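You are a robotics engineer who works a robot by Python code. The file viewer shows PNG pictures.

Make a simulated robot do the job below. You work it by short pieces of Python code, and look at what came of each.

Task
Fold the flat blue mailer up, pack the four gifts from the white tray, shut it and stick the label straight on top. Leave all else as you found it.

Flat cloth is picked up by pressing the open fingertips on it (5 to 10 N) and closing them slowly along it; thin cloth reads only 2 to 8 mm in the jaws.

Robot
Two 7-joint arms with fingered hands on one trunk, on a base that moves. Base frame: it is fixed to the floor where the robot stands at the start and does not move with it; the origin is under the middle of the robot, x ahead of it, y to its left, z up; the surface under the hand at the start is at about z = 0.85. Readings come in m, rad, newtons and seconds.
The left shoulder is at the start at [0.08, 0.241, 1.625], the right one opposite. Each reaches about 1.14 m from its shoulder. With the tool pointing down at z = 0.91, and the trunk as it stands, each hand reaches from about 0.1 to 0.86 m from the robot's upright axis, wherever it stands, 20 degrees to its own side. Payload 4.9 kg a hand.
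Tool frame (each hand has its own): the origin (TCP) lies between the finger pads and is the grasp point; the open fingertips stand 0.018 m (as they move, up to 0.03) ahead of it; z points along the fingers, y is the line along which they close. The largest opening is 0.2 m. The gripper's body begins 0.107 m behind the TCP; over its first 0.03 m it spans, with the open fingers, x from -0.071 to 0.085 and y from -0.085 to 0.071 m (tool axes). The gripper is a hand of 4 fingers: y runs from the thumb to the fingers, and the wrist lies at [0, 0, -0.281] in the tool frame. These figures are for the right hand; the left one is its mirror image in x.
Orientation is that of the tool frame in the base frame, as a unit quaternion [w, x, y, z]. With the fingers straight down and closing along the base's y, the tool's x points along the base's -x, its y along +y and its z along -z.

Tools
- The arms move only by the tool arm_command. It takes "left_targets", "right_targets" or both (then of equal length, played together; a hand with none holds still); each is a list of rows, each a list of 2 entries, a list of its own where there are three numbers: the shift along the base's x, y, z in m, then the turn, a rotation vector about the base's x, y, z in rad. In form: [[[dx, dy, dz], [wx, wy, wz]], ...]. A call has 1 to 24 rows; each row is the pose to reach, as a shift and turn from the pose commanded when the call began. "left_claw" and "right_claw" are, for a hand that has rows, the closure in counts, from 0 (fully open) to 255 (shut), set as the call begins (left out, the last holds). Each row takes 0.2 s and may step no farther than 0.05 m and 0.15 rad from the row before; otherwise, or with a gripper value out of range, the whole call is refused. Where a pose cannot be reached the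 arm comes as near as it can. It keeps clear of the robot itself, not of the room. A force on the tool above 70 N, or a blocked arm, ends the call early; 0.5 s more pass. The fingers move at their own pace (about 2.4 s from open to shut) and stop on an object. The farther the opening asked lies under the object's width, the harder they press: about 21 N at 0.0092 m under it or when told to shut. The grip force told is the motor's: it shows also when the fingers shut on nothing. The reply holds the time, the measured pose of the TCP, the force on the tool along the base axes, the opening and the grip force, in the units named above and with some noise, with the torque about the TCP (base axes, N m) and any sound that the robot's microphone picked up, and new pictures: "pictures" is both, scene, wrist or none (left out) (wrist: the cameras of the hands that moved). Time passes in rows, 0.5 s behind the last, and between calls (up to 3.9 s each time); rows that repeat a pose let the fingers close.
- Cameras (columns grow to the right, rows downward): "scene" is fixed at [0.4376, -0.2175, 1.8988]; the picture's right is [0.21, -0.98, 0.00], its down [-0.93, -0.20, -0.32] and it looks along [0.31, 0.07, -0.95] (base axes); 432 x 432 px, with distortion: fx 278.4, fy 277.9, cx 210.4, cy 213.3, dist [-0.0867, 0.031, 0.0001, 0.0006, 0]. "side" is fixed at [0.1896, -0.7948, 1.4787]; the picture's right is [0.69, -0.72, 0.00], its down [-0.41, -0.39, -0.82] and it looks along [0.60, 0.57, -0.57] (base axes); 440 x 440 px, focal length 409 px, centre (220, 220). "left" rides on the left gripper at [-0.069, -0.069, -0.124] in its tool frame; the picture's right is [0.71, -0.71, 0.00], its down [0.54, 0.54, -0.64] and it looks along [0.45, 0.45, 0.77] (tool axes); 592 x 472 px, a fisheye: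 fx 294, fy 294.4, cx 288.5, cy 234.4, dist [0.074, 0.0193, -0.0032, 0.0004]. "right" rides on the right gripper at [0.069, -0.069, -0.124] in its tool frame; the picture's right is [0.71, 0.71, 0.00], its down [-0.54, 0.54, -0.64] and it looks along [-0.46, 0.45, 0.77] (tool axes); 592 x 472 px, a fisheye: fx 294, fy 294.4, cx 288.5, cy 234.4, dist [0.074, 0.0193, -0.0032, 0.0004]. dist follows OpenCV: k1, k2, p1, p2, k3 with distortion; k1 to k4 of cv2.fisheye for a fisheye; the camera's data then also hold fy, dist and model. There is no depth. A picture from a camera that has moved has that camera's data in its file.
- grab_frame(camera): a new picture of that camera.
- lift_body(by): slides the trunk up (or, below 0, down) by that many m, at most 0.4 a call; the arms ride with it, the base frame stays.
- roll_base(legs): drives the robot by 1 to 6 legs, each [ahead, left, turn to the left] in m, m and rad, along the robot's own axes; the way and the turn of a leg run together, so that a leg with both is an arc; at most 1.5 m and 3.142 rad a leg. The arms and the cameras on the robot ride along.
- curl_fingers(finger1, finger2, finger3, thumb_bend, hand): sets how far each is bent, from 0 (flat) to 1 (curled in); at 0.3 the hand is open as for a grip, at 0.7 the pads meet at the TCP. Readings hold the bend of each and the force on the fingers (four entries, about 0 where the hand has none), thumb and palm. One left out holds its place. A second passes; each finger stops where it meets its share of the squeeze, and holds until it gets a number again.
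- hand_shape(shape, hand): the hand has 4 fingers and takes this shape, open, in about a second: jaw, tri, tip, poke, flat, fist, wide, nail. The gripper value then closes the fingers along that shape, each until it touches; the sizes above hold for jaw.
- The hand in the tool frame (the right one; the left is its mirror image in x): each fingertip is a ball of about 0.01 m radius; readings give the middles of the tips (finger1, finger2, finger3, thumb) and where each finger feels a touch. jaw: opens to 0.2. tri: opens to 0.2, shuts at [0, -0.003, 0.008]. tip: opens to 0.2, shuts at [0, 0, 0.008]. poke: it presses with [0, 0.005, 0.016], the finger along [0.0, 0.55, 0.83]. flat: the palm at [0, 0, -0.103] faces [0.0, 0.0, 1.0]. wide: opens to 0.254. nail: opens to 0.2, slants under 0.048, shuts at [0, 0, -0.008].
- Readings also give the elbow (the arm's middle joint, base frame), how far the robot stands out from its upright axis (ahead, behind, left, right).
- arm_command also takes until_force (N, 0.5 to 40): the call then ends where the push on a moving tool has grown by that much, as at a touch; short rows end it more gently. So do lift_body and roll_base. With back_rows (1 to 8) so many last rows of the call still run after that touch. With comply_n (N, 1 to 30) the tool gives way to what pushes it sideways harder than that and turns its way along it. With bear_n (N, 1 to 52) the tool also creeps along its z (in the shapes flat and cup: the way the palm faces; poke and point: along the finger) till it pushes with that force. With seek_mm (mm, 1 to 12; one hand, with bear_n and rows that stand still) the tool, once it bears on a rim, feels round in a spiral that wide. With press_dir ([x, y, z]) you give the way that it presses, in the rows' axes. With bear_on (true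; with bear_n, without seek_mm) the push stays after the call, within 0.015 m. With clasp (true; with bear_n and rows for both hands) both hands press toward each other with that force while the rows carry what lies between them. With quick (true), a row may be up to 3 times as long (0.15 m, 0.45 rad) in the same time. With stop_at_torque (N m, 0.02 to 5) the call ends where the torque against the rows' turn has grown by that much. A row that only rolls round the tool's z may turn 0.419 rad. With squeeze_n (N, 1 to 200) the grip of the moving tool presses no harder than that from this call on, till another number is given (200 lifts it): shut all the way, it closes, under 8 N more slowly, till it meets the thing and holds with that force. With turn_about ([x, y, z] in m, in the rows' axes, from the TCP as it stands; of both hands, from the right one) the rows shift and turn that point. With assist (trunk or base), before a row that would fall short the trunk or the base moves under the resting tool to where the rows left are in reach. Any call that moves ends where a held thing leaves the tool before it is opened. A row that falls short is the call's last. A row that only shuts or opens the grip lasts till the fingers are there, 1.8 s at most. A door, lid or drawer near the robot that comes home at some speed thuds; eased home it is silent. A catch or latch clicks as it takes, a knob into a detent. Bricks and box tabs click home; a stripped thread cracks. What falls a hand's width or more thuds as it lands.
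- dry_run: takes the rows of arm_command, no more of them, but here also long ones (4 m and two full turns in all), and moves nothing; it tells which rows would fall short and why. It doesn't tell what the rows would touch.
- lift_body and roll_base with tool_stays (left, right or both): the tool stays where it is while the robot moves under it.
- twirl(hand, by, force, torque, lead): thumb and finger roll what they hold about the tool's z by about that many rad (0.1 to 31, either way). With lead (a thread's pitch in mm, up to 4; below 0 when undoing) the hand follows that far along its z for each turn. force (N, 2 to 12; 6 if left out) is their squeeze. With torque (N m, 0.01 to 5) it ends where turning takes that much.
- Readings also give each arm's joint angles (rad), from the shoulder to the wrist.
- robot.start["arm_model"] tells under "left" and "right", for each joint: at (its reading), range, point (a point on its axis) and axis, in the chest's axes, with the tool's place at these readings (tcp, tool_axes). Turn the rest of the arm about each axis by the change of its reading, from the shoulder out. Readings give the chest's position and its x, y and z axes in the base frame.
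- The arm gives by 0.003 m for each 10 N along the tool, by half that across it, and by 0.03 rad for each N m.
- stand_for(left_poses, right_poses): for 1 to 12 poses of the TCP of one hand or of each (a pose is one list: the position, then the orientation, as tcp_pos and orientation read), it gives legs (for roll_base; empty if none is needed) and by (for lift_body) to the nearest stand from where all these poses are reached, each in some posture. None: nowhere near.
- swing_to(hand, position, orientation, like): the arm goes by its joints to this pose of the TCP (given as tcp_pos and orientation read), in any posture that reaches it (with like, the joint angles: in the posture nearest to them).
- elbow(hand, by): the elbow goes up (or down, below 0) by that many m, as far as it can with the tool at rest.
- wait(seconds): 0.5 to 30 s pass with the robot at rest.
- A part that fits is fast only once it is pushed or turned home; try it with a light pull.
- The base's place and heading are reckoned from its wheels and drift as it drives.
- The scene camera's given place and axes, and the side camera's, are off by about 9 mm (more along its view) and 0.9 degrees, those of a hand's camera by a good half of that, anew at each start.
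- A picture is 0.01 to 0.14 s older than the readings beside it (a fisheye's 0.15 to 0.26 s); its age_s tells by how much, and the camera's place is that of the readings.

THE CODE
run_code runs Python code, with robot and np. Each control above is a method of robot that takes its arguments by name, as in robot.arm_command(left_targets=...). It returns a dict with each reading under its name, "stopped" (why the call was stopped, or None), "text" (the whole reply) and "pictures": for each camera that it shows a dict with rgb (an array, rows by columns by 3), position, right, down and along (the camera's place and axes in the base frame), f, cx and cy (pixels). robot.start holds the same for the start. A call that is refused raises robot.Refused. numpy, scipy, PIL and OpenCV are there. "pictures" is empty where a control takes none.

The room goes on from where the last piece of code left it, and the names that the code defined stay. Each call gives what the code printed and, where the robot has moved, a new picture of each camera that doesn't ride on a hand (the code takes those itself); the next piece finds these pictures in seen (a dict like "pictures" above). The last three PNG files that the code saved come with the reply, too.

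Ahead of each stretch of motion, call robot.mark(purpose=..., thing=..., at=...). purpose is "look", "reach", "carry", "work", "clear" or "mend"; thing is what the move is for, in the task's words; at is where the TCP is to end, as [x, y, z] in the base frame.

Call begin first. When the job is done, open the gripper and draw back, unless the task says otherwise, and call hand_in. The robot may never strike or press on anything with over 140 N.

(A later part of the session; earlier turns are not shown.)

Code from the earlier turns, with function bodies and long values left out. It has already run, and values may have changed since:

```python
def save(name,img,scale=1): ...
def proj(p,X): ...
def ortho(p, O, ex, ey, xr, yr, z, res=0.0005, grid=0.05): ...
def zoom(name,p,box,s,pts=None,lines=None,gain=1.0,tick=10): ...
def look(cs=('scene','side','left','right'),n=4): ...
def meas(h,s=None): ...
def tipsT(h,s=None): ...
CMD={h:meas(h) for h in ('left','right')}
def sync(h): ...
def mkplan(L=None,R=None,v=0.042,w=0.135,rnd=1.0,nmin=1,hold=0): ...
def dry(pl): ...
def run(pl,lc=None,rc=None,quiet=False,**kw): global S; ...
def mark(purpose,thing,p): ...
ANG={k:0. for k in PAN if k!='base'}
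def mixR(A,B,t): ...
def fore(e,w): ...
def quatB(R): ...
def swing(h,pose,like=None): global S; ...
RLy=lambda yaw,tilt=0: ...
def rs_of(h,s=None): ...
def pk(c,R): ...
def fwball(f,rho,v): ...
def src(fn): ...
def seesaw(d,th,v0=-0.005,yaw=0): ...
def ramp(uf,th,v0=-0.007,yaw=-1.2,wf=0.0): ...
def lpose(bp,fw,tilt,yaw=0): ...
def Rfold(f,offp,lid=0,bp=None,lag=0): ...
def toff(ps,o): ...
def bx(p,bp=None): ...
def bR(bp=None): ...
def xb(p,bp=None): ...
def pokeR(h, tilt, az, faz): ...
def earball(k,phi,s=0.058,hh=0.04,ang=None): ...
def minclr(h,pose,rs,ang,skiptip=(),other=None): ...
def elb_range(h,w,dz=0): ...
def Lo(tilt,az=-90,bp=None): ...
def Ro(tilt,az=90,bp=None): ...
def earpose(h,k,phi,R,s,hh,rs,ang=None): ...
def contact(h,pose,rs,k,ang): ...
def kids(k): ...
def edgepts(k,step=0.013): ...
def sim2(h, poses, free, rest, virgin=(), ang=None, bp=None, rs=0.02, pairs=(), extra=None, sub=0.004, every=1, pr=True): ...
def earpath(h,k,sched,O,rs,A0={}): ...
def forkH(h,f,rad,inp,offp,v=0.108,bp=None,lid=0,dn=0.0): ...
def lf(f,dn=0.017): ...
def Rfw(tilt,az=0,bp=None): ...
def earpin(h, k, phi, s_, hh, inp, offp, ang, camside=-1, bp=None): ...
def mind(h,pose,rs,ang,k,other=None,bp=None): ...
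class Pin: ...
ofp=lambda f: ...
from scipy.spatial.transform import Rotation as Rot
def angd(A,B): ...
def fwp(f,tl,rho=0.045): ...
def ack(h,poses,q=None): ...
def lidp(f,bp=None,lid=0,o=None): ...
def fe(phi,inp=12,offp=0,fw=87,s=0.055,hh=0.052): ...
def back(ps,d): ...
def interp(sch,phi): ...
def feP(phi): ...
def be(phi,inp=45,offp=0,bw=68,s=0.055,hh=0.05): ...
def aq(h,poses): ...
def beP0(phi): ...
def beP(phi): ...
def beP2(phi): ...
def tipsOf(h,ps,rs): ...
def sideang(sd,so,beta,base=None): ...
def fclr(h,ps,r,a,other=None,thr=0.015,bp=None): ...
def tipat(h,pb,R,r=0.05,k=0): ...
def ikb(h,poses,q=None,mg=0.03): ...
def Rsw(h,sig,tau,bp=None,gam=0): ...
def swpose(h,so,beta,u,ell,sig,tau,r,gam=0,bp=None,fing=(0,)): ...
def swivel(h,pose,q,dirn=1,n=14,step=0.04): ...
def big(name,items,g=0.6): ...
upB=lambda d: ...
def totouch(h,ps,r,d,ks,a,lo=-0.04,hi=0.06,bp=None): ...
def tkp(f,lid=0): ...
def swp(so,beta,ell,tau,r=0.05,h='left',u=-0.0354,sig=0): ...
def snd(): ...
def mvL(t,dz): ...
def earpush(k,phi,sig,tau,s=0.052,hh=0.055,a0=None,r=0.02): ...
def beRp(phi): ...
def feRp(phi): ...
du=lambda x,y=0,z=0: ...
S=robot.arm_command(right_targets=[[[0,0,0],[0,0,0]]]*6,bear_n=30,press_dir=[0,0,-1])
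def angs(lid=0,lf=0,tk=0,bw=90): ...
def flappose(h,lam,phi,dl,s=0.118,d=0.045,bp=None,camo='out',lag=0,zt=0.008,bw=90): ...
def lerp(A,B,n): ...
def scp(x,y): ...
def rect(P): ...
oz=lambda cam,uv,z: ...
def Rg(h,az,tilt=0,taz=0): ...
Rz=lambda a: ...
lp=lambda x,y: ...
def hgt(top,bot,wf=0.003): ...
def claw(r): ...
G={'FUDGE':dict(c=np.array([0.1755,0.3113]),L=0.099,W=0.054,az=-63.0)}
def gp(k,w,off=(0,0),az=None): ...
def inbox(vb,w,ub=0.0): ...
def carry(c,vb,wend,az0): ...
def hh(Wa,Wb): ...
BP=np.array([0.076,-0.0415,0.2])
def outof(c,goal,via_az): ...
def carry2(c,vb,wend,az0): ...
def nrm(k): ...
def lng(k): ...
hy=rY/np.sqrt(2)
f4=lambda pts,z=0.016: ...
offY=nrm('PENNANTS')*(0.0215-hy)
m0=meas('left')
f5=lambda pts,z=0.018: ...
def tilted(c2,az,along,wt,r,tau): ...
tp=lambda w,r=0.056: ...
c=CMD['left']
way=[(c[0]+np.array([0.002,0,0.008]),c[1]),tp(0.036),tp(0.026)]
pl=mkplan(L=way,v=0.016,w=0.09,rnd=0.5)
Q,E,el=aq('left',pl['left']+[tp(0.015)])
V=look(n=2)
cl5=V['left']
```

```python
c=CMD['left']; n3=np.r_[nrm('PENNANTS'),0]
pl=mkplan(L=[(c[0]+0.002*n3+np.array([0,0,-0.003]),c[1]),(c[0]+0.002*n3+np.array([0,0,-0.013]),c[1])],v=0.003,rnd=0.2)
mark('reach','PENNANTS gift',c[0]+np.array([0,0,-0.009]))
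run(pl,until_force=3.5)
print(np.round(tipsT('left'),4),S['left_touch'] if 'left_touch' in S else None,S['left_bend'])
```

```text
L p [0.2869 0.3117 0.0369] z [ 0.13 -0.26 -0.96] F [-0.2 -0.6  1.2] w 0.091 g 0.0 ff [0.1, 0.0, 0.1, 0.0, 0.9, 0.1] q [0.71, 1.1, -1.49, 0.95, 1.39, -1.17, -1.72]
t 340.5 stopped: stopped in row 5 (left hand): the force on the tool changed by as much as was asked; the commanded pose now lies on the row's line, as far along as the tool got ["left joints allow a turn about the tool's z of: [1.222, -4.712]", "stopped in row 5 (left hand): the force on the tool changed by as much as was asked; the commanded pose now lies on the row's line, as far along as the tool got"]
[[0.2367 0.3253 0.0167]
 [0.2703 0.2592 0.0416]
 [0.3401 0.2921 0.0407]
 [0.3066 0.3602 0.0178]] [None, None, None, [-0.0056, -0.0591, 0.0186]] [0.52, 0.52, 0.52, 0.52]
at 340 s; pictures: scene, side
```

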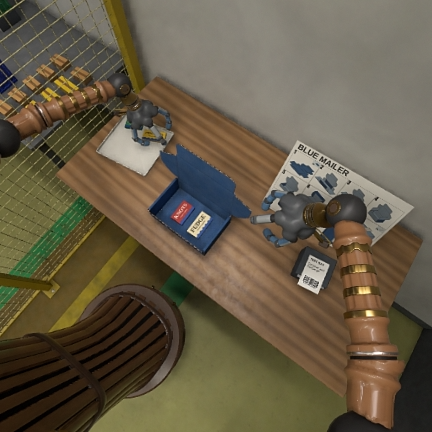

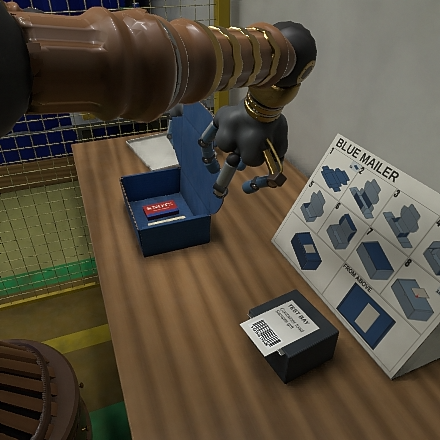

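```python
c=CMD['left']
rows=[(c[0]+np.array([0,0,-z]),c[1]) for z in (0.001,0.002,0.0025,0.0025,0.0025)]
mark('reach','PENNANTS gift',rows[-1][0])
run({'left':rows},lc=claw(0.040),squeeze_n=9)
print(np.round(tipsT('left'),4),S.get('left_touch'),S['left_fingertips'])
ff=S['left_finger forces']
if min(ff[0],ff[4])>2:
    c=CMD['left']
    rows=[(c[0]+np.array([-0.002*i,-0.001*i,z]),c[1]) for i,z in enumerate((0.006,0.014,0.022))]
    mark('carry','PENNANTS gift',rows[-1][0])
    run({'left':rows})
    print(np.round(tipsT('left'),4),S.get('left_touch'),S['left_fingertips'])
V=look(n=2)
big('a.png',[('left',(150,0,520,340),3),('scene',(100,100,190,180),8)],g=1)
```

```text
L p [0.2867 0.3115 0.0333] z [ 0.13 -0.27 -0.95] F [-0.1  0.6 -0.3] w 0.0683 g 8.3 ff [9.1, 0.1, 0.0, 0.0, 9.1, 0.0] q [0.71, 1.1, -1.49, 0.95, 1.39, -1.17, -1.73]
t 342.0 stopped: None ["left joints allow a turn about the tool's z of: [1.222, -4.712]"]
[[0.2462 0.3181 0.0187]
 [0.2757 0.2796 0.0365]
 [0.3189 0.3006 0.0366]
 [0.3023 0.3487 0.0177]] [[-0.0389, 0.0001, 0.0067], None, None, [-0.0049, -0.0388, 0.0081]] [[-0.0428, 0.0043, 0.0068], [-0.0003, 0.0336, 0.004], [0.0339, -0.0001, 0.004], [0.0004, -0.0427, 0.007]]
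L p [0.2831 0.31   0.0582] z [ 0.13 -0.27 -0.95] F [1.  0.4 0.4] w 0.0679 g 9.2 ff [9.9, 0.0, 0.0, 0.0, 9.8, 0.0] q [0.74, 1.12, -1.49, 1.02, 1.38, -1.2, -1.68]
t 343.0 stopped: None ["left joints allow a turn about the tool's z of: [1.222, -4.712]"]
[[0.2421 0.3185 0.0429]
 [0.2721 0.2782 0.0614]
 [0.3153 0.2992 0.0615]
 [0.2986 0.3477 0.0411]] [[-0.0394, -0.0023, 0.0067], None, None, [-0.0047, -0.0383, 0.0079]] [[-0.0439, 0.0027, 0.0069], [-0.0003, 0.0336, 0.004], [0.0339, -0.0001, 0.004], [-0.0001, -0.0434, 0.0083]]
at 343 s; pictures: scene, side, a.png
```

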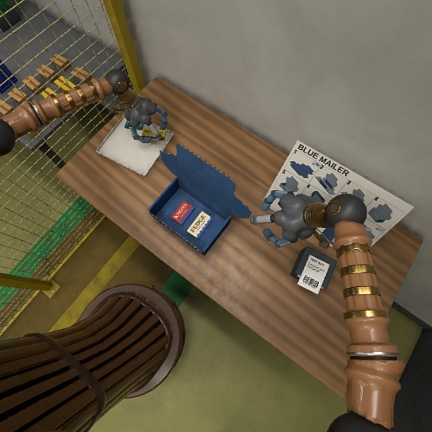

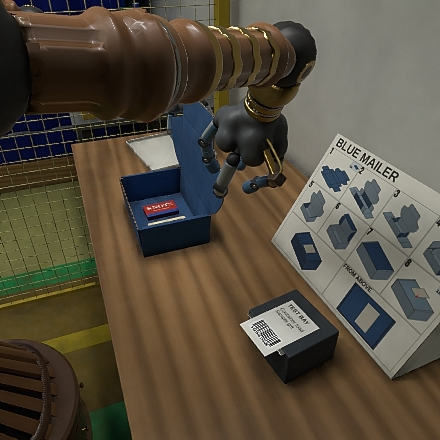

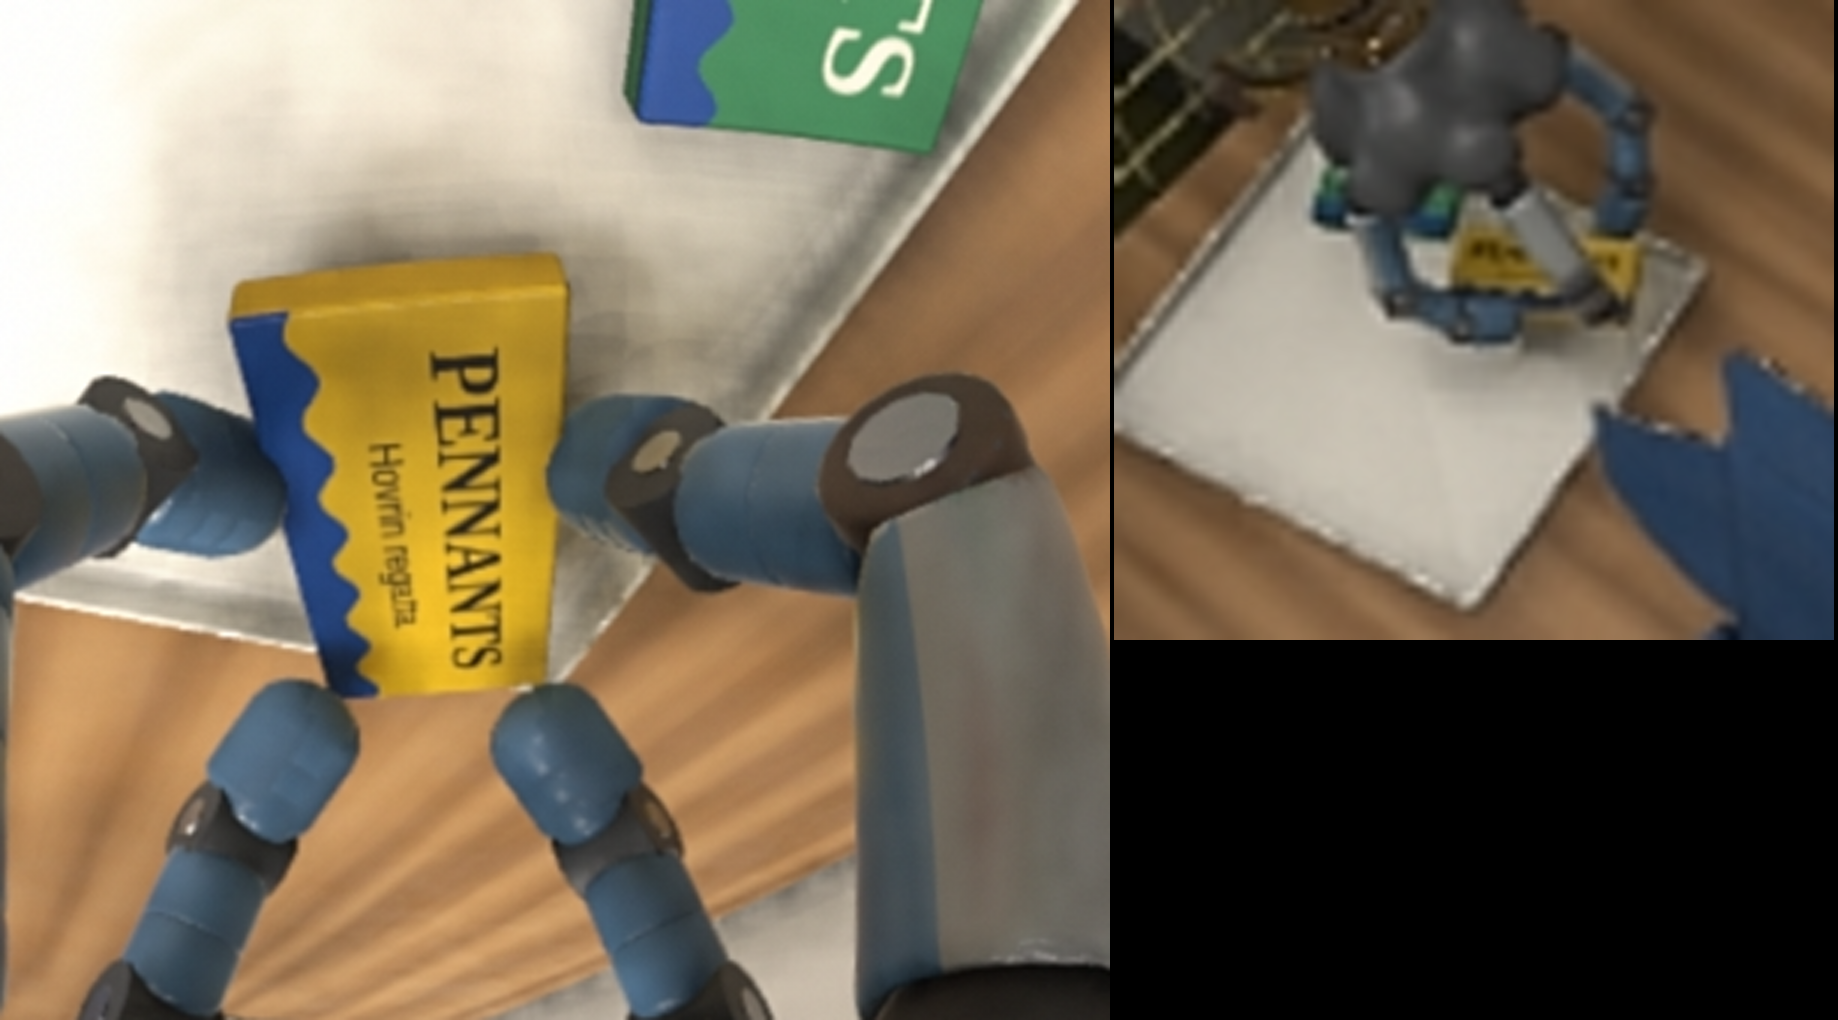

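```python
from scipy.optimize import least_squares
def pnp(cam,px,L,W,c0,az0):
    loc=np.array([[-L/2,-W/2,0],[-L/2,W/2,0],[L/2,W/2,0],[L/2,-W/2,0]])
    def f(x):
        R=Rot.from_rotvec(x[3:]).as_matrix()@Rz(az0)
        return (np.array(proj(cam,loc@R.T+x[:3])).reshape(-1,2)-px).ravel()
    s=least_squares(f,np.r_[c0,0,0,0]); R=Rot.from_rotvec(s.x[3:]).as_matrix()@Rz(az0)
    return s.x[:3],R,np.abs(s.fun).max()
px=np.array([(150+x/3-0.5,y/3-0.5) for x,y in [(230,322),(569,287),(546,686),(329,698)]])
gc,gR,er=pnp(V['left'],px,0.098,0.049,[0.277,0.32,0.042],-63)
print(np.round(gc,4),np.round(Rot.from_matrix(gR).as_euler('ZYX',degrees=True),1),er)
m=meas('left'); inH=(m[1].T@(gc-m[0]),m[1].T@gR)
def holdpose(pc,Rgift): 
    R=Rgift@inH[1].T; return (np.array(pc)-R@inH[0],R)
VB=look(cs=('scene',),n=6)
im=ortho(VB['scene'],np.array([BP[0],BP[1],0]),np.array([0,-1.,0]),np.array([-1.,0,0]),(-0.14,0.14),(-0.1,0.1),0.015)
save('a.png',im,2)
for ub in (0,0.004):
    p=holdpose(bx([ub,-0.043,0.028]),Rz(BP[2]))
    print(np.round(xb(p[0]),4),np.round(p[1][:,2],2))
    for r_ in (0.043,0.055): print(r_,fclr('left',p,r_,ANG,thr=0.02))
```

```text
[0.2744 0.3181 0.0386] [-59.5  -1.1  -2.5] 0.7624718985622536
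[ 0.0118 -0.0405  0.0475] [ 0.28  0.02 -0.96]
0.043 {'f1:base': 15, 'f1:fw': 10, 'f1:ssR': 18, 'f1:siR': 18, 'f1:table': 18, 'f3:lid': 18, 'th:base': 18, 'th:fw': 18}
0.055 {'f1:base': 12, 'f1:fw': 7, 'f1:feR': 20, 'f1:ssR': 15, 'f1:siR': 15, 'f1:table': 15, 'f2:bw': 20, 'f2:ssR': 16, 'f2:siR': 16, 'f3:bw': 14, 'f3:lid': 14, 'th:base': 16, 'th:fw': 15, 'th:table': 19}
[ 0.0158 -0.0405  0.0475] [ 0.28  0.02 -0.96]
0.043 {'f1:base': 15, 'f1:fw': 14, 'f1:ssR': 18, 'f1:siR': 18, 'f1:table': 18, 'f3:bw': 16, 'f3:lid': 14, 'th:base': 18}
0.055 {'f1:base': 12, 'f1:fw': 11, 'f1:feR': 20, 'f1:ssR': 15, 'f1:siR': 15, 'f1:table': 15, 'f2:bw': 16, 'f2:lid': 17, 'f2:ssR': 16, 'f2:siR': 16, 'f3:bw': 10, 'f3:lid': 10, 'th:base': 16, 'th:fw': 19, 'th:table': 19}
at 343 s; pictures: a.png
```

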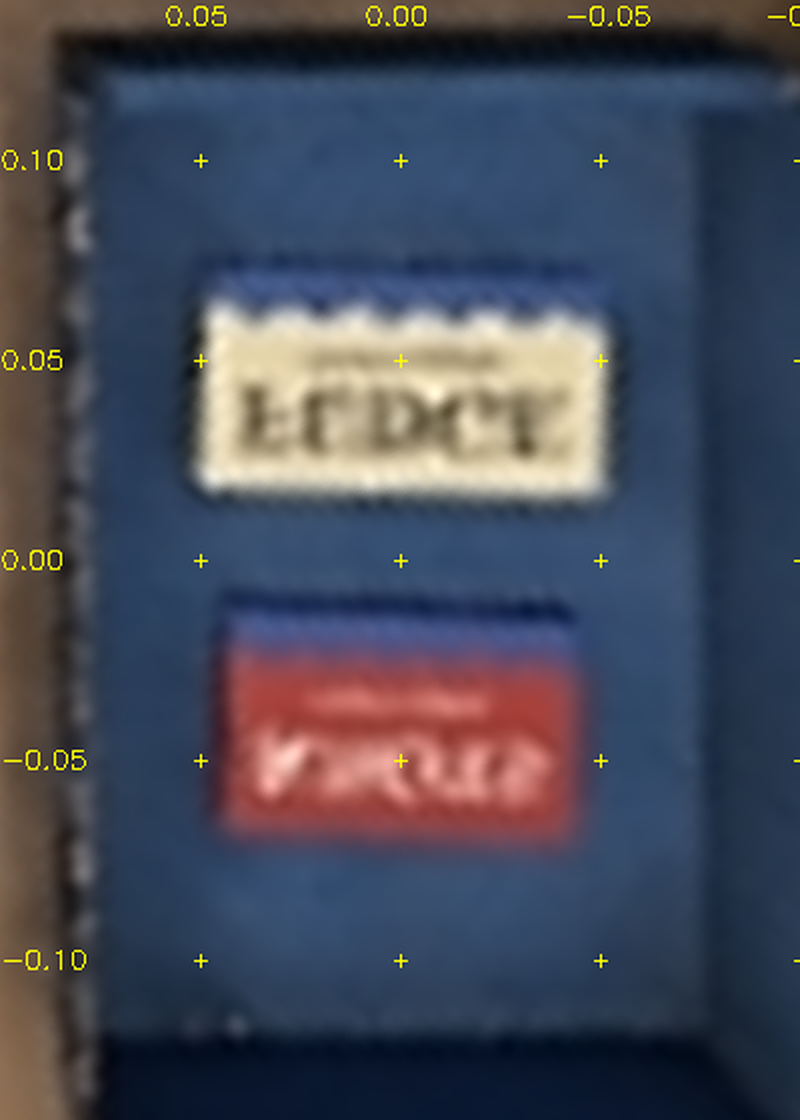

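```python
def carry_t(c,inH,az_now,vb,wtop,ub=0.002):
    Rf=Rz(BP[2]-az_now)@c[1]
    P=lambda pc,R:(np.array(pc)-R@inH[0],R)
    fin=P(bx([ub,vb,wtop+0.012]),Rf)
    g0=c[0]+c[1]@inH[0]
    way=[P(g0+np.array([-0.02,-0.005,0.035]),mixR(c[1],Rf,0.06)),P([0.10,0.27,0.115],mixR(c[1],Rf,0.55)),P(bx([-0.022,0.15,0.132]),mixR(c[1],Rf,0.95)),P(bx([-0.004,vb+0.012,0.125]),Rf),P(bx([ub,vb,0.085]),Rf),fin]
    return way
way=carry_t(CMD['left'],inH,-59.5,-0.043,0.027)
pl=mkplan(L=way,v=0.036,w=0.12,rnd=0.8)
Q,E,el=aq('left',pl['left'])
print(len(Q),max(E),np.round(np.max(el,0),3),np.round(Q[-1],2))
cs=[min([99]+list(fclr('left',p,0.043,ANG,thr=0.03).values())) for p in pl['left']]; print(cs)
gl=[xb(p[0]+p[1]@inH[0]) for p in pl['left']]; print(np.round(gl,3).tolist())
if min(cs)>=8 and len(Q)<=24:
    mark('carry','PENNANTS gift',way[-1][0]-np.array([0,0,0.012]))
    run(pl); snd()
    V=look(n=2)
    zoom('a.png',V['left'],(0,0,592,420),2)
    print(np.round(xb(meas('left')[0]+meas('left')[1]@inH[0]),4))
```

```text
18 0.00019584079882206264 [-0.143  0.549  0.418] [ 0.39  0.83 -1.54  1.7   0.56 -1.56  0.37]
[99, 99, 99, 99, 99, 99, 99, 99, 99, 99, 99, 99, 99, 99, 99, 28, 22, 13]
[[0.179, 0.353, 0.064], [0.15, 0.346, 0.08], [0.117, 0.337, 0.089], [0.083, 0.327, 0.099], [0.05, 0.318, 0.108], [0.025, 0.299, 0.115], [0.012, 0.267, 0.12], [0.002, 0.232, 0.123], [-0.008, 0.198, 0.127], [-0.017, 0.163, 0.13], [-0.019, 0.128, 0.131], [-0.016, 0.093, 0.13], [-0.013, 0.057, 0.128], [-0.009, 0.022, 0.127], [-0.006, -0.012, 0.124], [-0.002, -0.035, 0.107], [0.001, -0.042, 0.074], [0.002, -0.043, 0.039]]
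L p [ 0.0908 -0.0785  0.0594] z [ 0.3  -0.02 -0.95] F [ 0.6 -0.4  0.3] w 0.0678 g 8.6 ff [9.6, 0.1, 0.0, 0.0, 9.5, 0.1] q [0.41, 0.82, -1.55, 1.73, 0.55, -1.57, 0.37]
t 347.7 stopped: None ["left joints allow a turn about the tool's z of: [4.189, -3.142]"]
SOUND: []
[ 0.0034 -0.0404  0.0397]
at 348 s; pictures: scene, side, a.png
```

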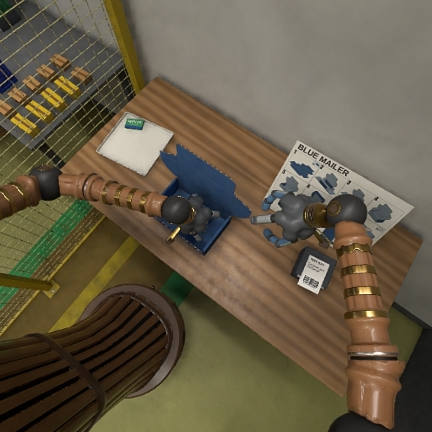

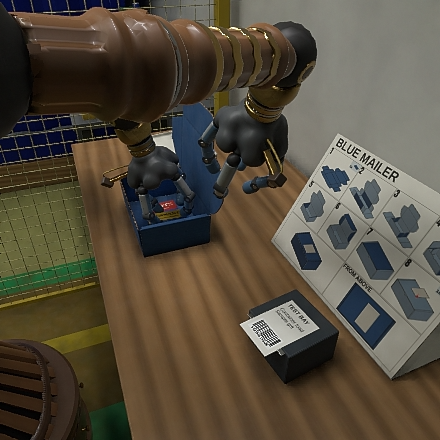

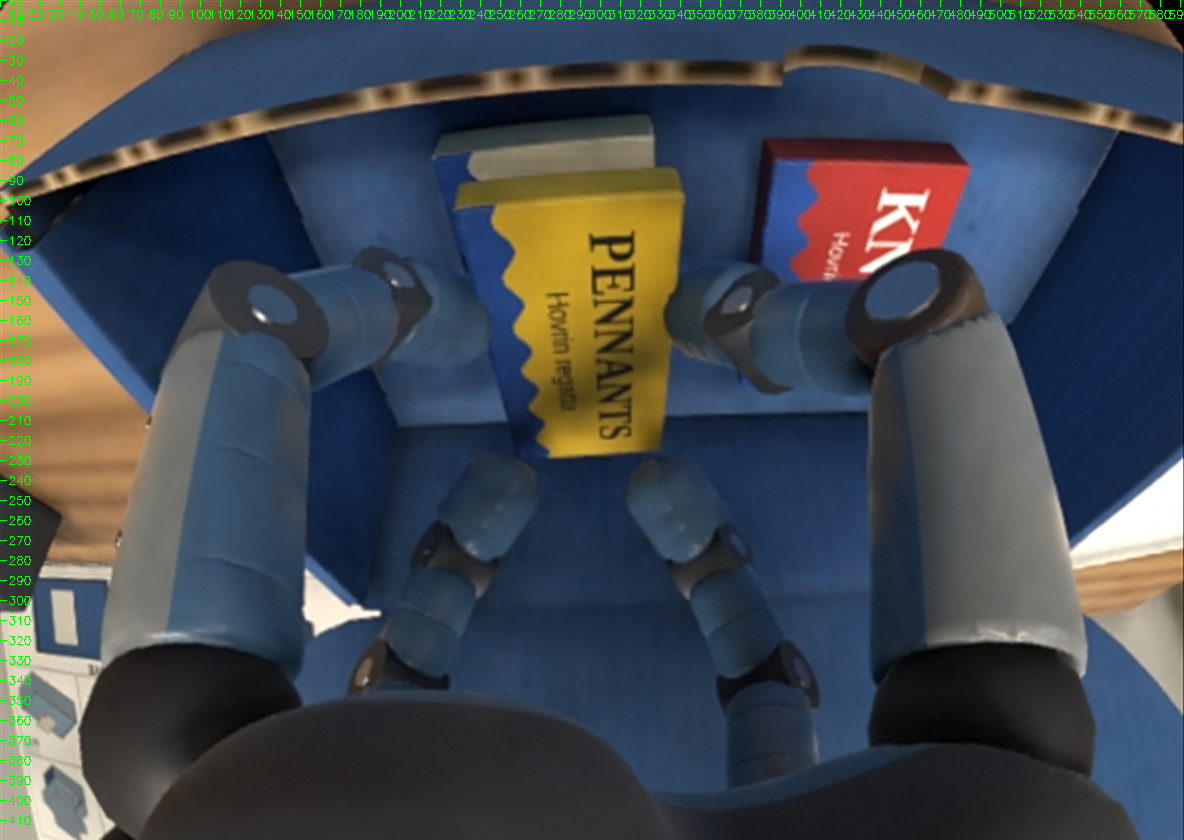

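```python
c=CMD['left']
pl=mkplan(L=[(c[0]+np.array([-0.001,-0.004,-0.006]),c[1]),(c[0]+np.array([-0.001,-0.004,-0.017]),c[1])],v=0.004,rnd=0.3)
mark('carry','PENNANTS gift',c[0]+np.array([0,-0.004,-0.012]))
run(pl,until_force=2.5)
print(np.round(xb(meas('left')[0]+meas('left')[1]@inH[0]),4))
G['MINTS']=dict(c=np.array([0.2754,0.4384]),L=0.078,W=0.0468,az=-62.3)
tm=lambda w,r=0.076,dc=(0,0): tilted(G['MINTS']['c']+np.array(dc),27.7,-0.008,w,r,13)
print(np.round(tipsOf('left',tm(0.0166),[0.076]*4),4))
c=CMD['left']
w1=[(c[0]+np.array([-0.004,0.002,0.045]),c[1]),(c[0]+np.array([-0.016,0.02,0.095]),c[1]),(bx([-0.015,0.10,0.15]),mixR(c[1],tm(0)[1],0.1))]
w2=[(np.array([0.075,0.20,0.15]),mixR(c[1],tm(0)[1],0.35)),(np.array([0.24,0.40,0.115]),mixR(c[1],tm(0)[1],0.9)),tm(0.05),tm(0.036)]
pl=mkplan(L=w1+w2,v=0.042,w=0.13,rnd=0.8)
Q,E,el=aq('left',pl['left'])
print(len(Q),max(E),np.round(np.max(el,0),3),np.round(Q[-1],2))
print([min([99]+list(fclr('left',p,0.056,ANG,thr=0.03).values())) for p in pl['left']])
print([min([99]+list(fclr('left',p,0.076,ANG,thr=0.03).values())) for p in pl['left']])
dry({'left':pl['left']+[tm(0.0166)]})
```

```text
L p [ 0.0896 -0.0845  0.0464] z [ 0.3  -0.02 -0.95] F [1.1 0.3 0.4] w 0.0679 g 8.9 ff [10.1, 0.0, 0.0, 0.1, 10.0, 0.0] q [0.4, 0.82, -1.56, 1.7, 0.54, -1.54, 0.38]
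t 349.4 stopped: stopped in row 5 (left hand): the force on the tool changed by as much as was asked; the commanded pose now lies on the row's line, as far along as the tool got ["left joints allow a turn about the tool's z of: [4.189, -3.142]", "stopped in row 5 (left hand): the force on the tool changed by as much as was asked; the commanded pose now lies on the row's line, as far along as the tool got"]
[ 0.0021 -0.0464  0.0267]
[[0.2933 0.3871 0.0166]
 [0.386  0.4358 0.0408]
 [0.3361 0.5309 0.0408]
 [0.2433 0.4823 0.0166]]
18 0.00017020496399632688 [-0.151  0.502  0.405] [ 0.69  1.07 -1.29  0.85  0.88 -1.25 -0.16]
[17, 28, 99, 99, 99, 99, 99, 99, 24, 26, 99, 99, 99, 99, 99, 99, 99, 27]
[3, 13, 22, 27, 99, 99, 27, 20, 8, 22, 99, 99, 99, 99, 99, 99, 99, 24]
19 rows: every row is in reach
left fingertips at the last pose, as now bent (base frame): [[1.15, 0.261, 0.871], [1.199, 0.274, 0.887], [1.197, 0.321, 0.887], [1.145, 0.324, 0.871]]
at 349 s; pictures: scene, side
```

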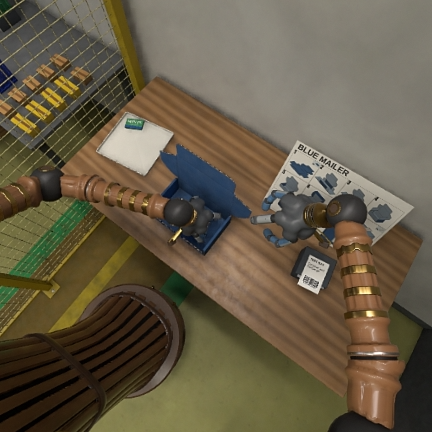

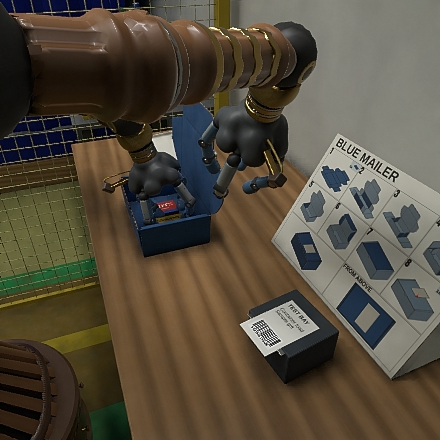

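```python
w2=[(np.array([0.065,0.205,0.15]),mixR(c[1],tm(0)[1],0.35)),(np.array([0.25,0.41,0.12]),mixR(c[1],tm(0)[1],0.9)),tm(0.052)]
pl=mkplan(L=w1+w2,v=0.042,w=0.13,rnd=0.8)
pl['left']=[c,c,(c[0]+np.array([0,0,0.012]),c[1])]+pl['left']
mark('reach','MINTS gift',tm(0.052)[0])
run(pl,lc=claw(0.057)); snd()
V=look(n=2); cl6=V['left']
zoom('a.png',cl6,(100,20,500,340),3.5)
```

```text
L p [0.3128 0.4552 0.0701] z [ 0.2   0.11 -0.97] F [ 0.3 -0.2 -0.5] w 0.0956 g 0.0 ff [0.0, 0.0, 0.0, 0.0, 0.0, 0.0] q [0.73, 1.07, -1.28, 0.94, 0.86, -1.3, -0.12]
t 355.8 stopped: None ["left joints allow a turn about the tool's z of: [2.967, -3.316]"]
SOUND: []
at 356 s; pictures: scene, side, a.png
```

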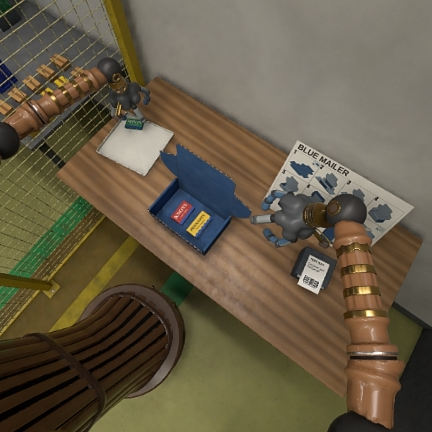

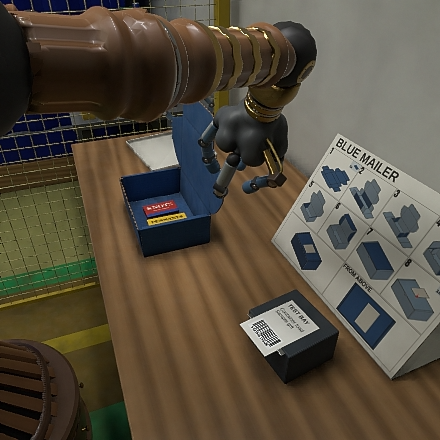

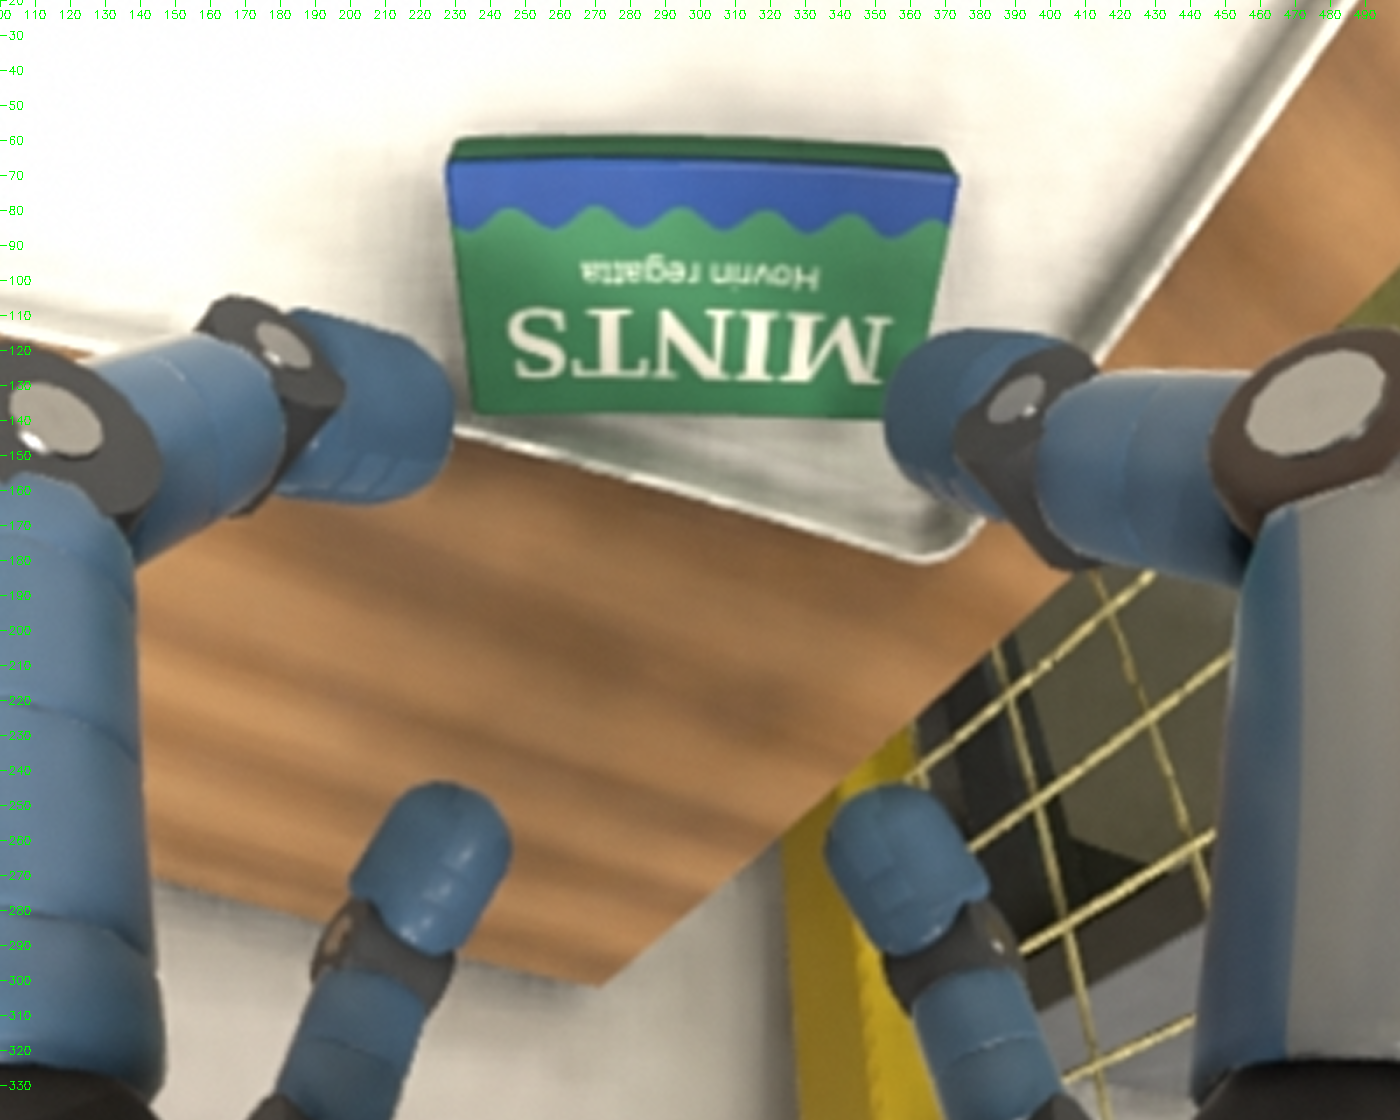

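```python
f6=lambda pts,z=0.0175:np.array([oz(cl6,(x-0.5,y-0.5),z)[:2] for x,y in pts])
M=f6([(227.3,66),(374,70),(360,140),(235.7,138)]); rm=rect(M); print(np.round(M,4).tolist(),rm)
print('rim left',np.round(f6([(486,20),(450,70),(413,123),(380,170)]),4).tolist(),'far',np.round(f6([(100,116),(230,143),(300,161),(360,179)]),4).tolist())
sync('left')
if np.linalg.norm(rm[0]-G['MINTS']['c'])<0.006:
    G['MINTS']['c']=np.array(rm[0]); azm=(rm[3]+rm[4])/2+90
    tm=lambda w,r=0.076: tilted(G['MINTS']['c'],azm,-0.008,w,r,13)
    print(np.round(tipsOf('left',tm(0.0166),[0.076]*4),4))
    pl=mkplan(L=[tm(0.04),tm(0.013)],v=0.005,rnd=0.3)
    mark('reach','MINTS gift',tm(0.0166)[0])
    run(pl,lc=claw(0.076),until_force=3.5)
    print(np.round(tipsT('left'),4),S.get('left_touch'),S['left_fingertips'])
V=look(n=2)
zoom('a.png',V['left'],(100,20,500,340),3)
```

```text
[[0.2745, 0.3921], [0.239, 0.4616], [0.2803, 0.483], [0.3163, 0.4133]] (array([0.2775, 0.4375]), np.float64(0.0782), np.float64(0.0467), np.float64(-62.8), np.float64(-62.9))
rim left [[0.1817, 0.4935], [0.2141, 0.4977], [0.2523, 0.5038], [0.2931, 0.5108]] far [[0.3359, 0.3259], [0.3216, 0.4114], [0.3139, 0.4582], [0.307, 0.5037]]
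[[0.2949 0.386  0.0166]
 [0.3881 0.4338 0.0408]
 [0.339  0.5295 0.0408]
 [0.2459 0.4817 0.0166]]
L p [0.3156 0.4568 0.0374] z [ 0.2   0.1  -0.97] F [ 0.2 -0.6  0.9] w 0.1307 g 0.0 ff [1.0, 0.0, 0.0, 0.1, 0.0, 0.0] q [0.68, 1.05, -1.27, 0.84, 0.86, -1.23, -0.18]
t 358.2 stopped: stopped in row 8 (left hand): the force on the tool changed by as much as was asked; the commanded pose now lies on the row's line, as far along as the tool got ["left joints allow a turn about the tool's z of: [2.793, -3.491]", "stopped in row 8 (left hand): the force on the tool changed by as much as was asked; the commanded pose now lies on the row's line, as far along as the tool got"]
[[0.2947 0.3861 0.0174]
 [0.3887 0.4341 0.0422]
 [0.3382 0.5282 0.0407]
 [0.2455 0.4812 0.0178]] [[-0.0773, -0.0058, 0.0183], None, None, None] [[-0.076, -0.0004, 0.0081], [0.0006, 0.0763, 0.0075], [0.0745, -0.0008, 0.0086], [-0.0005, -0.0764, 0.0077]]
at 358 s; pictures: scene, side, a.png
```

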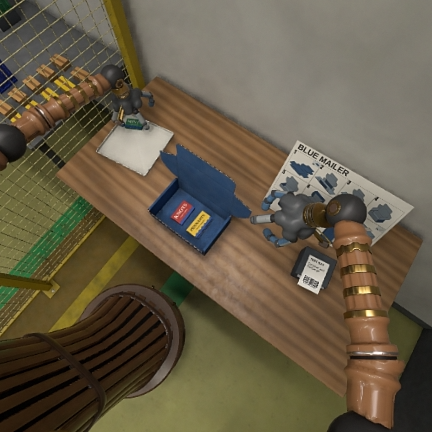

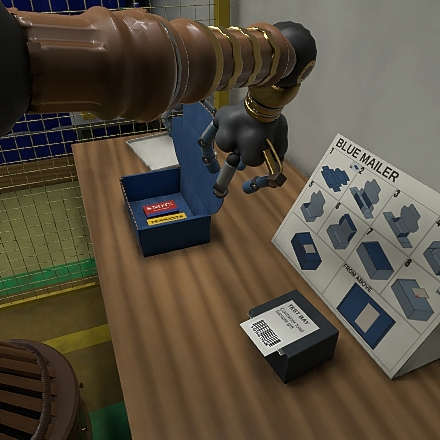

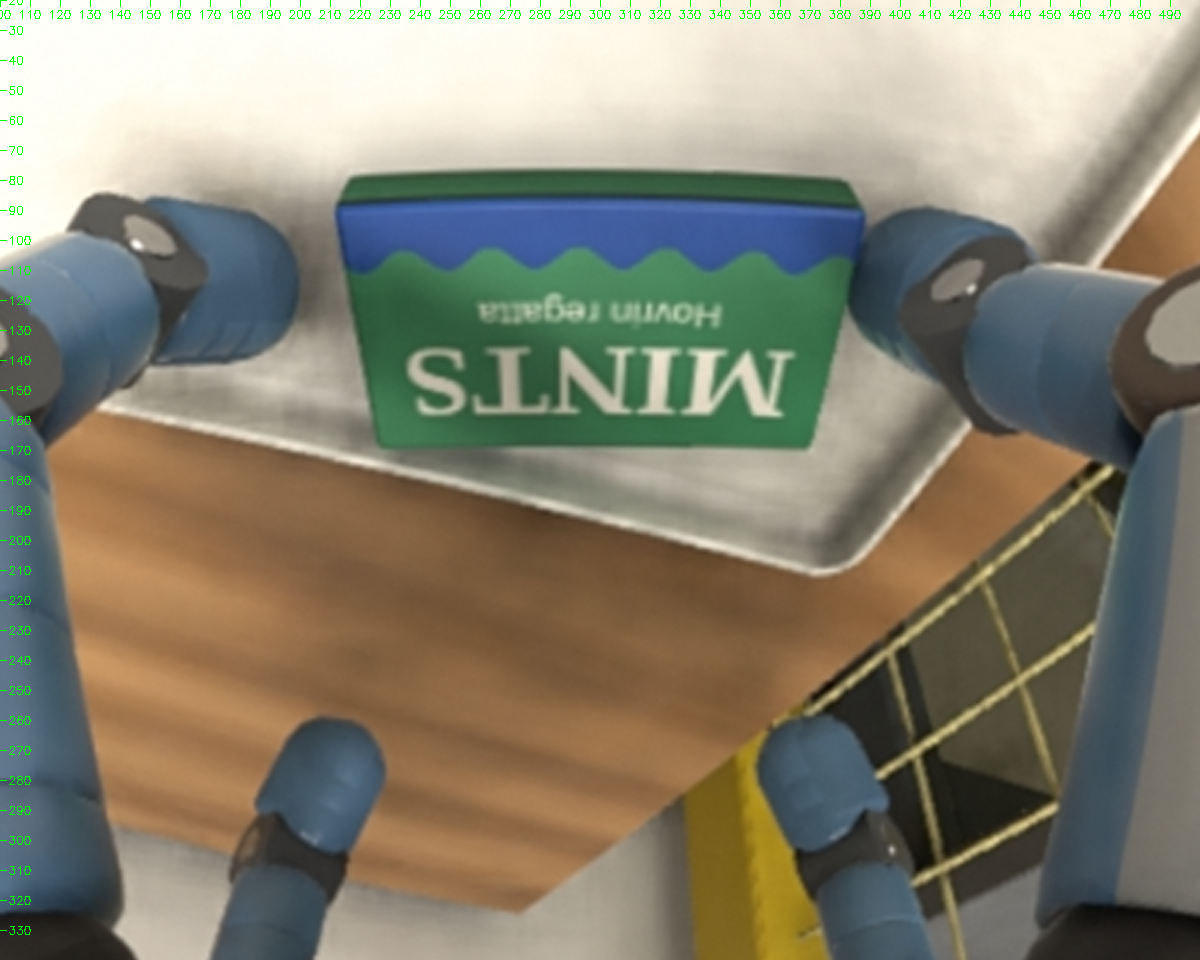

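```python
c=CMD['left']; sh=np.r_[-0.003*lng('MINTS')-0.005*nrm('MINTS'),0]
rows=[(c[0]+sh*t+np.array([0,0,-z]),c[1]) for t,z in ((0.5,0.001),(1,0.0022),(1,0.003),(1,0.003),(1,0.003))]
mark('reach','MINTS gift',rows[-1][0])
run({'left':rows},lc=claw(0.060),squeeze_n=9)
print(np.round(tipsT('left'),4),S.get('left_touch'),S['left_fingertips'])
ff=S['left_finger forces']
if min(ff[0],ff[4])>2:
    c=CMD['left']
    rows=[(c[0]+np.array([-0.003*i-0.001,-0.001*i,z]),c[1]) for i,z in enumerate((0.006,0.014,0.022))]
    mark('carry','MINTS gift',rows[-1][0])
    run({'left':rows})
    print(np.round(tipsT('left'),4),S.get('left_touch'),S['left_fingertips'])
V=look(n=2)
zoom('a.png',V['left'],(100,20,500,340),3)
```

```text
L p [0.3105 0.4584 0.0345] z [ 0.2   0.11 -0.97] F [-1.7  0.3  2.2] w 0.1001 g 5.1 ff [12.8, 0.0, 0.1, 0.0, 12.9, 0.0] q [0.7, 1.04, -1.27, 0.86, 0.85, -1.24, -0.18]
t 359.6 stopped: None ["left joints allow a turn about the tool's z of: [2.793, -3.491]"]
[[0.2983 0.3977 0.017 ]
 [0.3572 0.4439 0.0368]
 [0.3251 0.5047 0.0372]
 [0.2535 0.4797 0.0171]] [[-0.06, -0.0002, 0.0096], None, None, [-0.0053, -0.0577, 0.0091]] [[-0.0636, 0.0051, 0.0082], [0.0003, 0.0487, 0.0055], [0.0483, -0.0005, 0.0052], [0.0006, -0.0627, 0.0079]]
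L p [0.3004 0.4557 0.0558] z [ 0.2   0.11 -0.97] F [ 0.1 -0.6 -1. ] w 0.1025 g 6.9 ff [11.6, 0.0, 0.0, 0.1, 11.6, 0.0] q [0.75, 1.03, -1.28, 0.98, 0.83, -1.3, -0.13]
t 361.4 stopped: None ["left joints allow a turn about the tool's z of: [2.967, -3.491]"]
[[0.2869 0.3938 0.0378]
 [0.3488 0.4411 0.0582]
 [0.3159 0.5028 0.0583]
 [0.2422 0.4761 0.0382]] [[-0.0601, -0.0009, 0.0078], None, None, [-0.0052, -0.0593, 0.0081]] [[-0.0652, 0.0038, 0.0083], [0.0004, 0.0503, 0.0057], [0.0493, 0.0003, 0.0056], [-0.0002, -0.0636, 0.0078]]
at 361 s; pictures: scene, side, a.png
```

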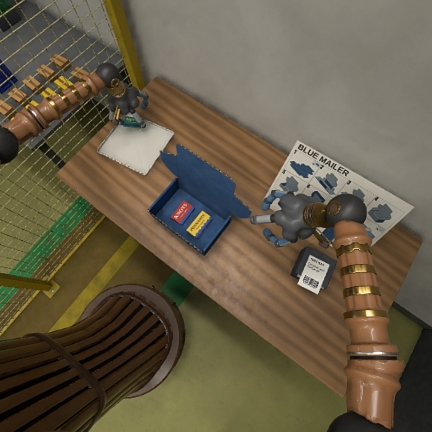

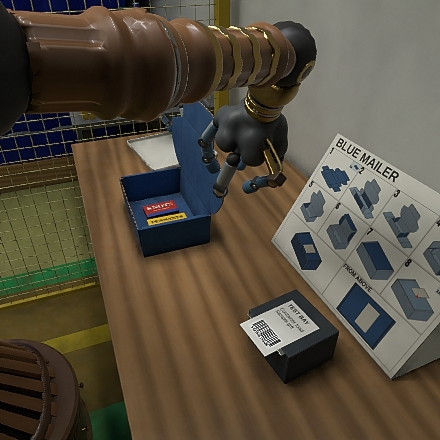

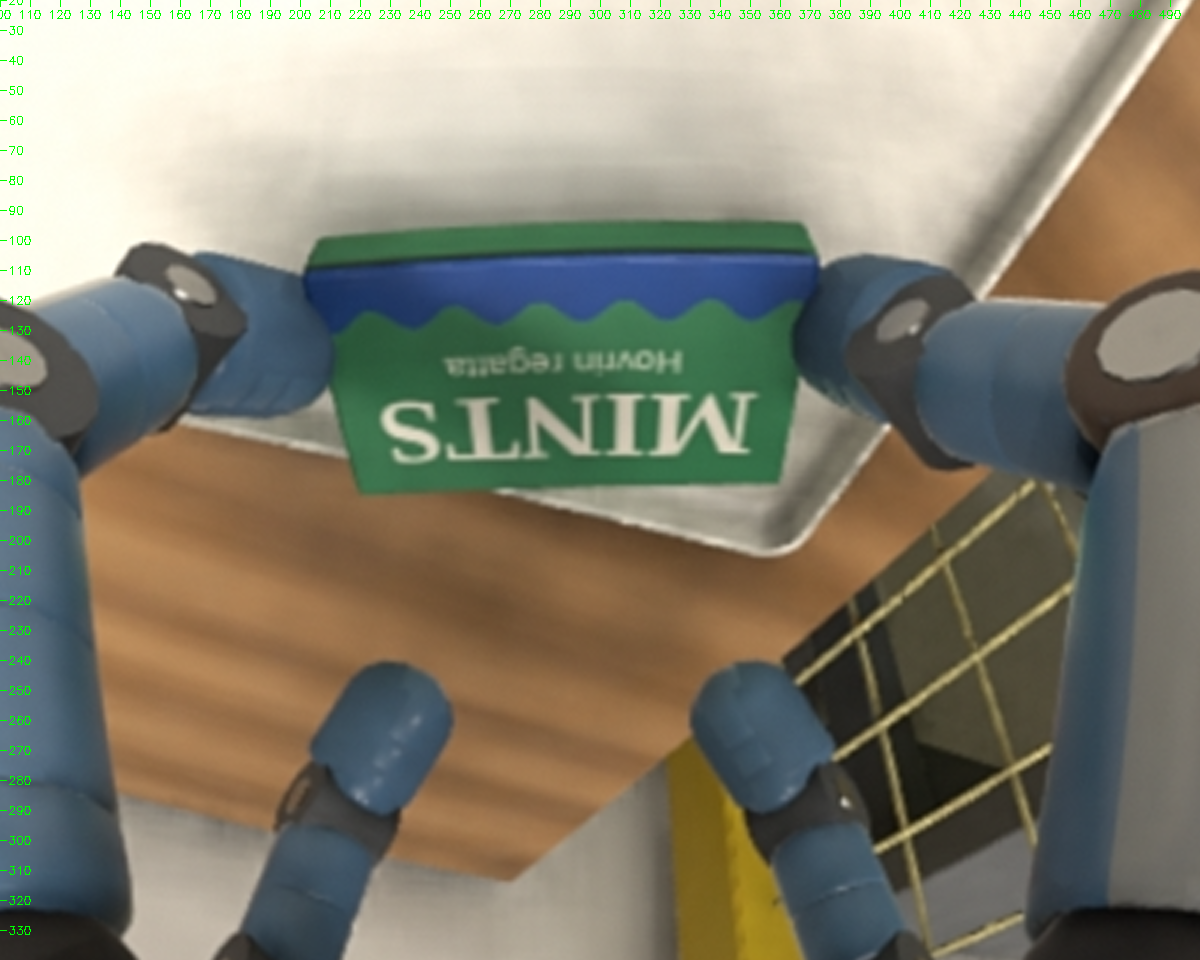

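```python
px=np.array([(x-0.5,y-0.5) for x,y in [(201.3,110),(373,106),(359.5,181),(220,185)]])
gc,gR,er=pnp(V['left'],px,0.0467,0.0782,[0.267,0.435,0.039],27)
eul=Rot.from_matrix(gR).as_euler('ZYX',degrees=True); print(np.round(gc,4),np.round(eul,1),er)
m=meas('left'); inH=(m[1].T@(gc-m[0]),m[1].T@gR)
c=CMD['left']; Rf=Rz(BP[2]-90-eul[0])@c[1]
P=lambda pc,R:(np.array(pc)-R@inH[0],R)
g0=c[0]+c[1]@inH[0]
def Rt(t): return Rz(t*(BP[2]-90-eul[0]))@c[1]
way=[P(g0+np.array([-0.03,-0.012,0.035]),Rt(0.07)),P([0.12,0.35,0.112],Rt(0.42)),P(bx([-0.03,0.25,0.13]),Rt(0.8)),P(bx([-0.012,0.09,0.128]),Rt(1)),P(bx([-0.004,0.044,0.105]),Rf),P(bx([-0.003,0.042,0.07]),Rf),P(bx([-0.003,0.042,0.039]),Rf)]
pl=mkplan(L=way,v=0.038,w=0.135,rnd=0.8)
Q,E,el=aq('left',pl['left'])
print(len(Q),max(E),np.round(np.max(el,0),3),np.round(Q[-1],2))
cs=[fclr('left',p,0.064,ANG,thr=0.025) for p in pl['left']]
for p,k in zip(pl['left'],cs): print(np.round(xb(p[0]+p[1]@inH[0]),3),np.round(xb(p[0]),3),k)
pe=P(bx([-0.003,0.042,0.027]),Rf); print(fclr('left',pe,0.076,ANG,thr=0.02), np.round([xb(t) for t in tipsOf('left',pe,[0.076]*4)],3))
```

```text
[0.273  0.4366 0.0385] [28.5 -0.6 -0.7] 0.3898830896683023
20 3.414824295345567e-05 [-0.139  0.535  0.388] [ 0.56  0.98 -1.63  1.64  1.08 -1.36 -1.31]
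[0.177 0.467 0.064] [0.206 0.482 0.082] {}
[0.153 0.455 0.079] [0.184 0.466 0.096] {}
[0.128 0.441 0.086] [0.161 0.448 0.104] {}
[0.105 0.427 0.093] [0.138 0.43  0.111] {}
[0.082 0.414 0.1  ] [0.115 0.412 0.118] {}
[0.06  0.4   0.107] [0.093 0.394 0.125] {}
[0.041 0.382 0.113] [0.073 0.372 0.13 ] {}
[0.027 0.36  0.116] [0.057 0.345 0.133] {}
[0.013 0.336 0.119] [0.041 0.318 0.137] {}
[0.    0.312 0.122] [0.026 0.29  0.14 ] {}
[-0.012  0.288  0.125] [0.01  0.263 0.143] {}
[-0.023  0.262  0.128] [-0.005  0.235  0.146] {'f3:lfL': 24}
[-0.027  0.232  0.13 ] [-0.012  0.202  0.147] {'f3:lfL': 21}
[-0.024  0.196  0.129] [-0.012  0.165  0.147] {'f3:lfL': 23}
[-0.02   0.159  0.129] [-0.011  0.127  0.146] {'f3:lid': 25}
[-0.016  0.122  0.128] [-0.009  0.089  0.146] {}
[-0.011  0.086  0.123] [-0.007  0.053  0.14 ] {'th:lid': 24, 'th:lfL': 24}
[-0.006  0.056  0.107] [-0.002  0.023  0.124] {'f3:lid': 22, 'th:lid': 17}
[-0.003  0.043  0.077] [0.    0.01  0.094] {'f1:fw': 22, 'f2:fw': 25, 'f3:lid': 17, 'th:bw': 20, 'th:lid': 12, 'body:lid': 22}
[-0.003  0.042  0.039] [0.001 0.009 0.056] {'f1:base': 23, 'f1:fw': 14, 'f2:fw': 17, 'f3:bw': 18, 'f3:lid': 13, 'th:base': 23, 'th:bw': 10, 'th:lid': 8, 'body:lid': 19}
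{'f1:base': 9, 'f1:fw': 9, 'f1:table': 12, 'f2:fw': 11, 'f3:bw': 12, 'f3:lid': 10, 'th:base': 10, 'th:bw': 5, 'th:lid': 5, 'th:table': 13, 'body:lid': 18} [[-0.052  0.061  0.024]
 [-0.054 -0.044  0.048]
 [ 0.053 -0.047  0.049]
 [ 0.056  0.058  0.025]]
at 361 s; pictures: none, as the robot has not moved
```

```python
way[-3:]=[P(bx([-0.007,0.044,0.105]),Rf),P(bx([-0.006,0.042,0.07]),Rf),P(bx([-0.006,0.042,0.039]),Rf)]
pl=mkplan(L=way,v=0.038,w=0.135,rnd=0.8)
mark('carry','MINTS gift',way[-1][0]-np.array([0,0,0.012]))
run(pl); snd()
print(np.round(xb(meas('left')[0]+meas('left')[1]@inH[0]),4))
V=look(n=2)
zoom('a.png',V['left'],(0,0,592,420),2)
```

```text
L p [ 0.0727 -0.0294  0.0577] z [-0.01 -0.22 -0.97] F [-0.3 -0.6 -1.1] w 0.103 g 7.4 ff [10.4, 0.0, 0.1, 0.0, 10.4, 0.0] q [0.58, 0.98, -1.64, 1.67, 1.09, -1.37, -1.29]
t 366.7 stopped: None ["left joints allow a turn about the tool's z of: [1.745, -4.712]"]
SOUND: []
[-0.0068  0.0454  0.0404]
at 367 s; pictures: scene, side, a.png
```

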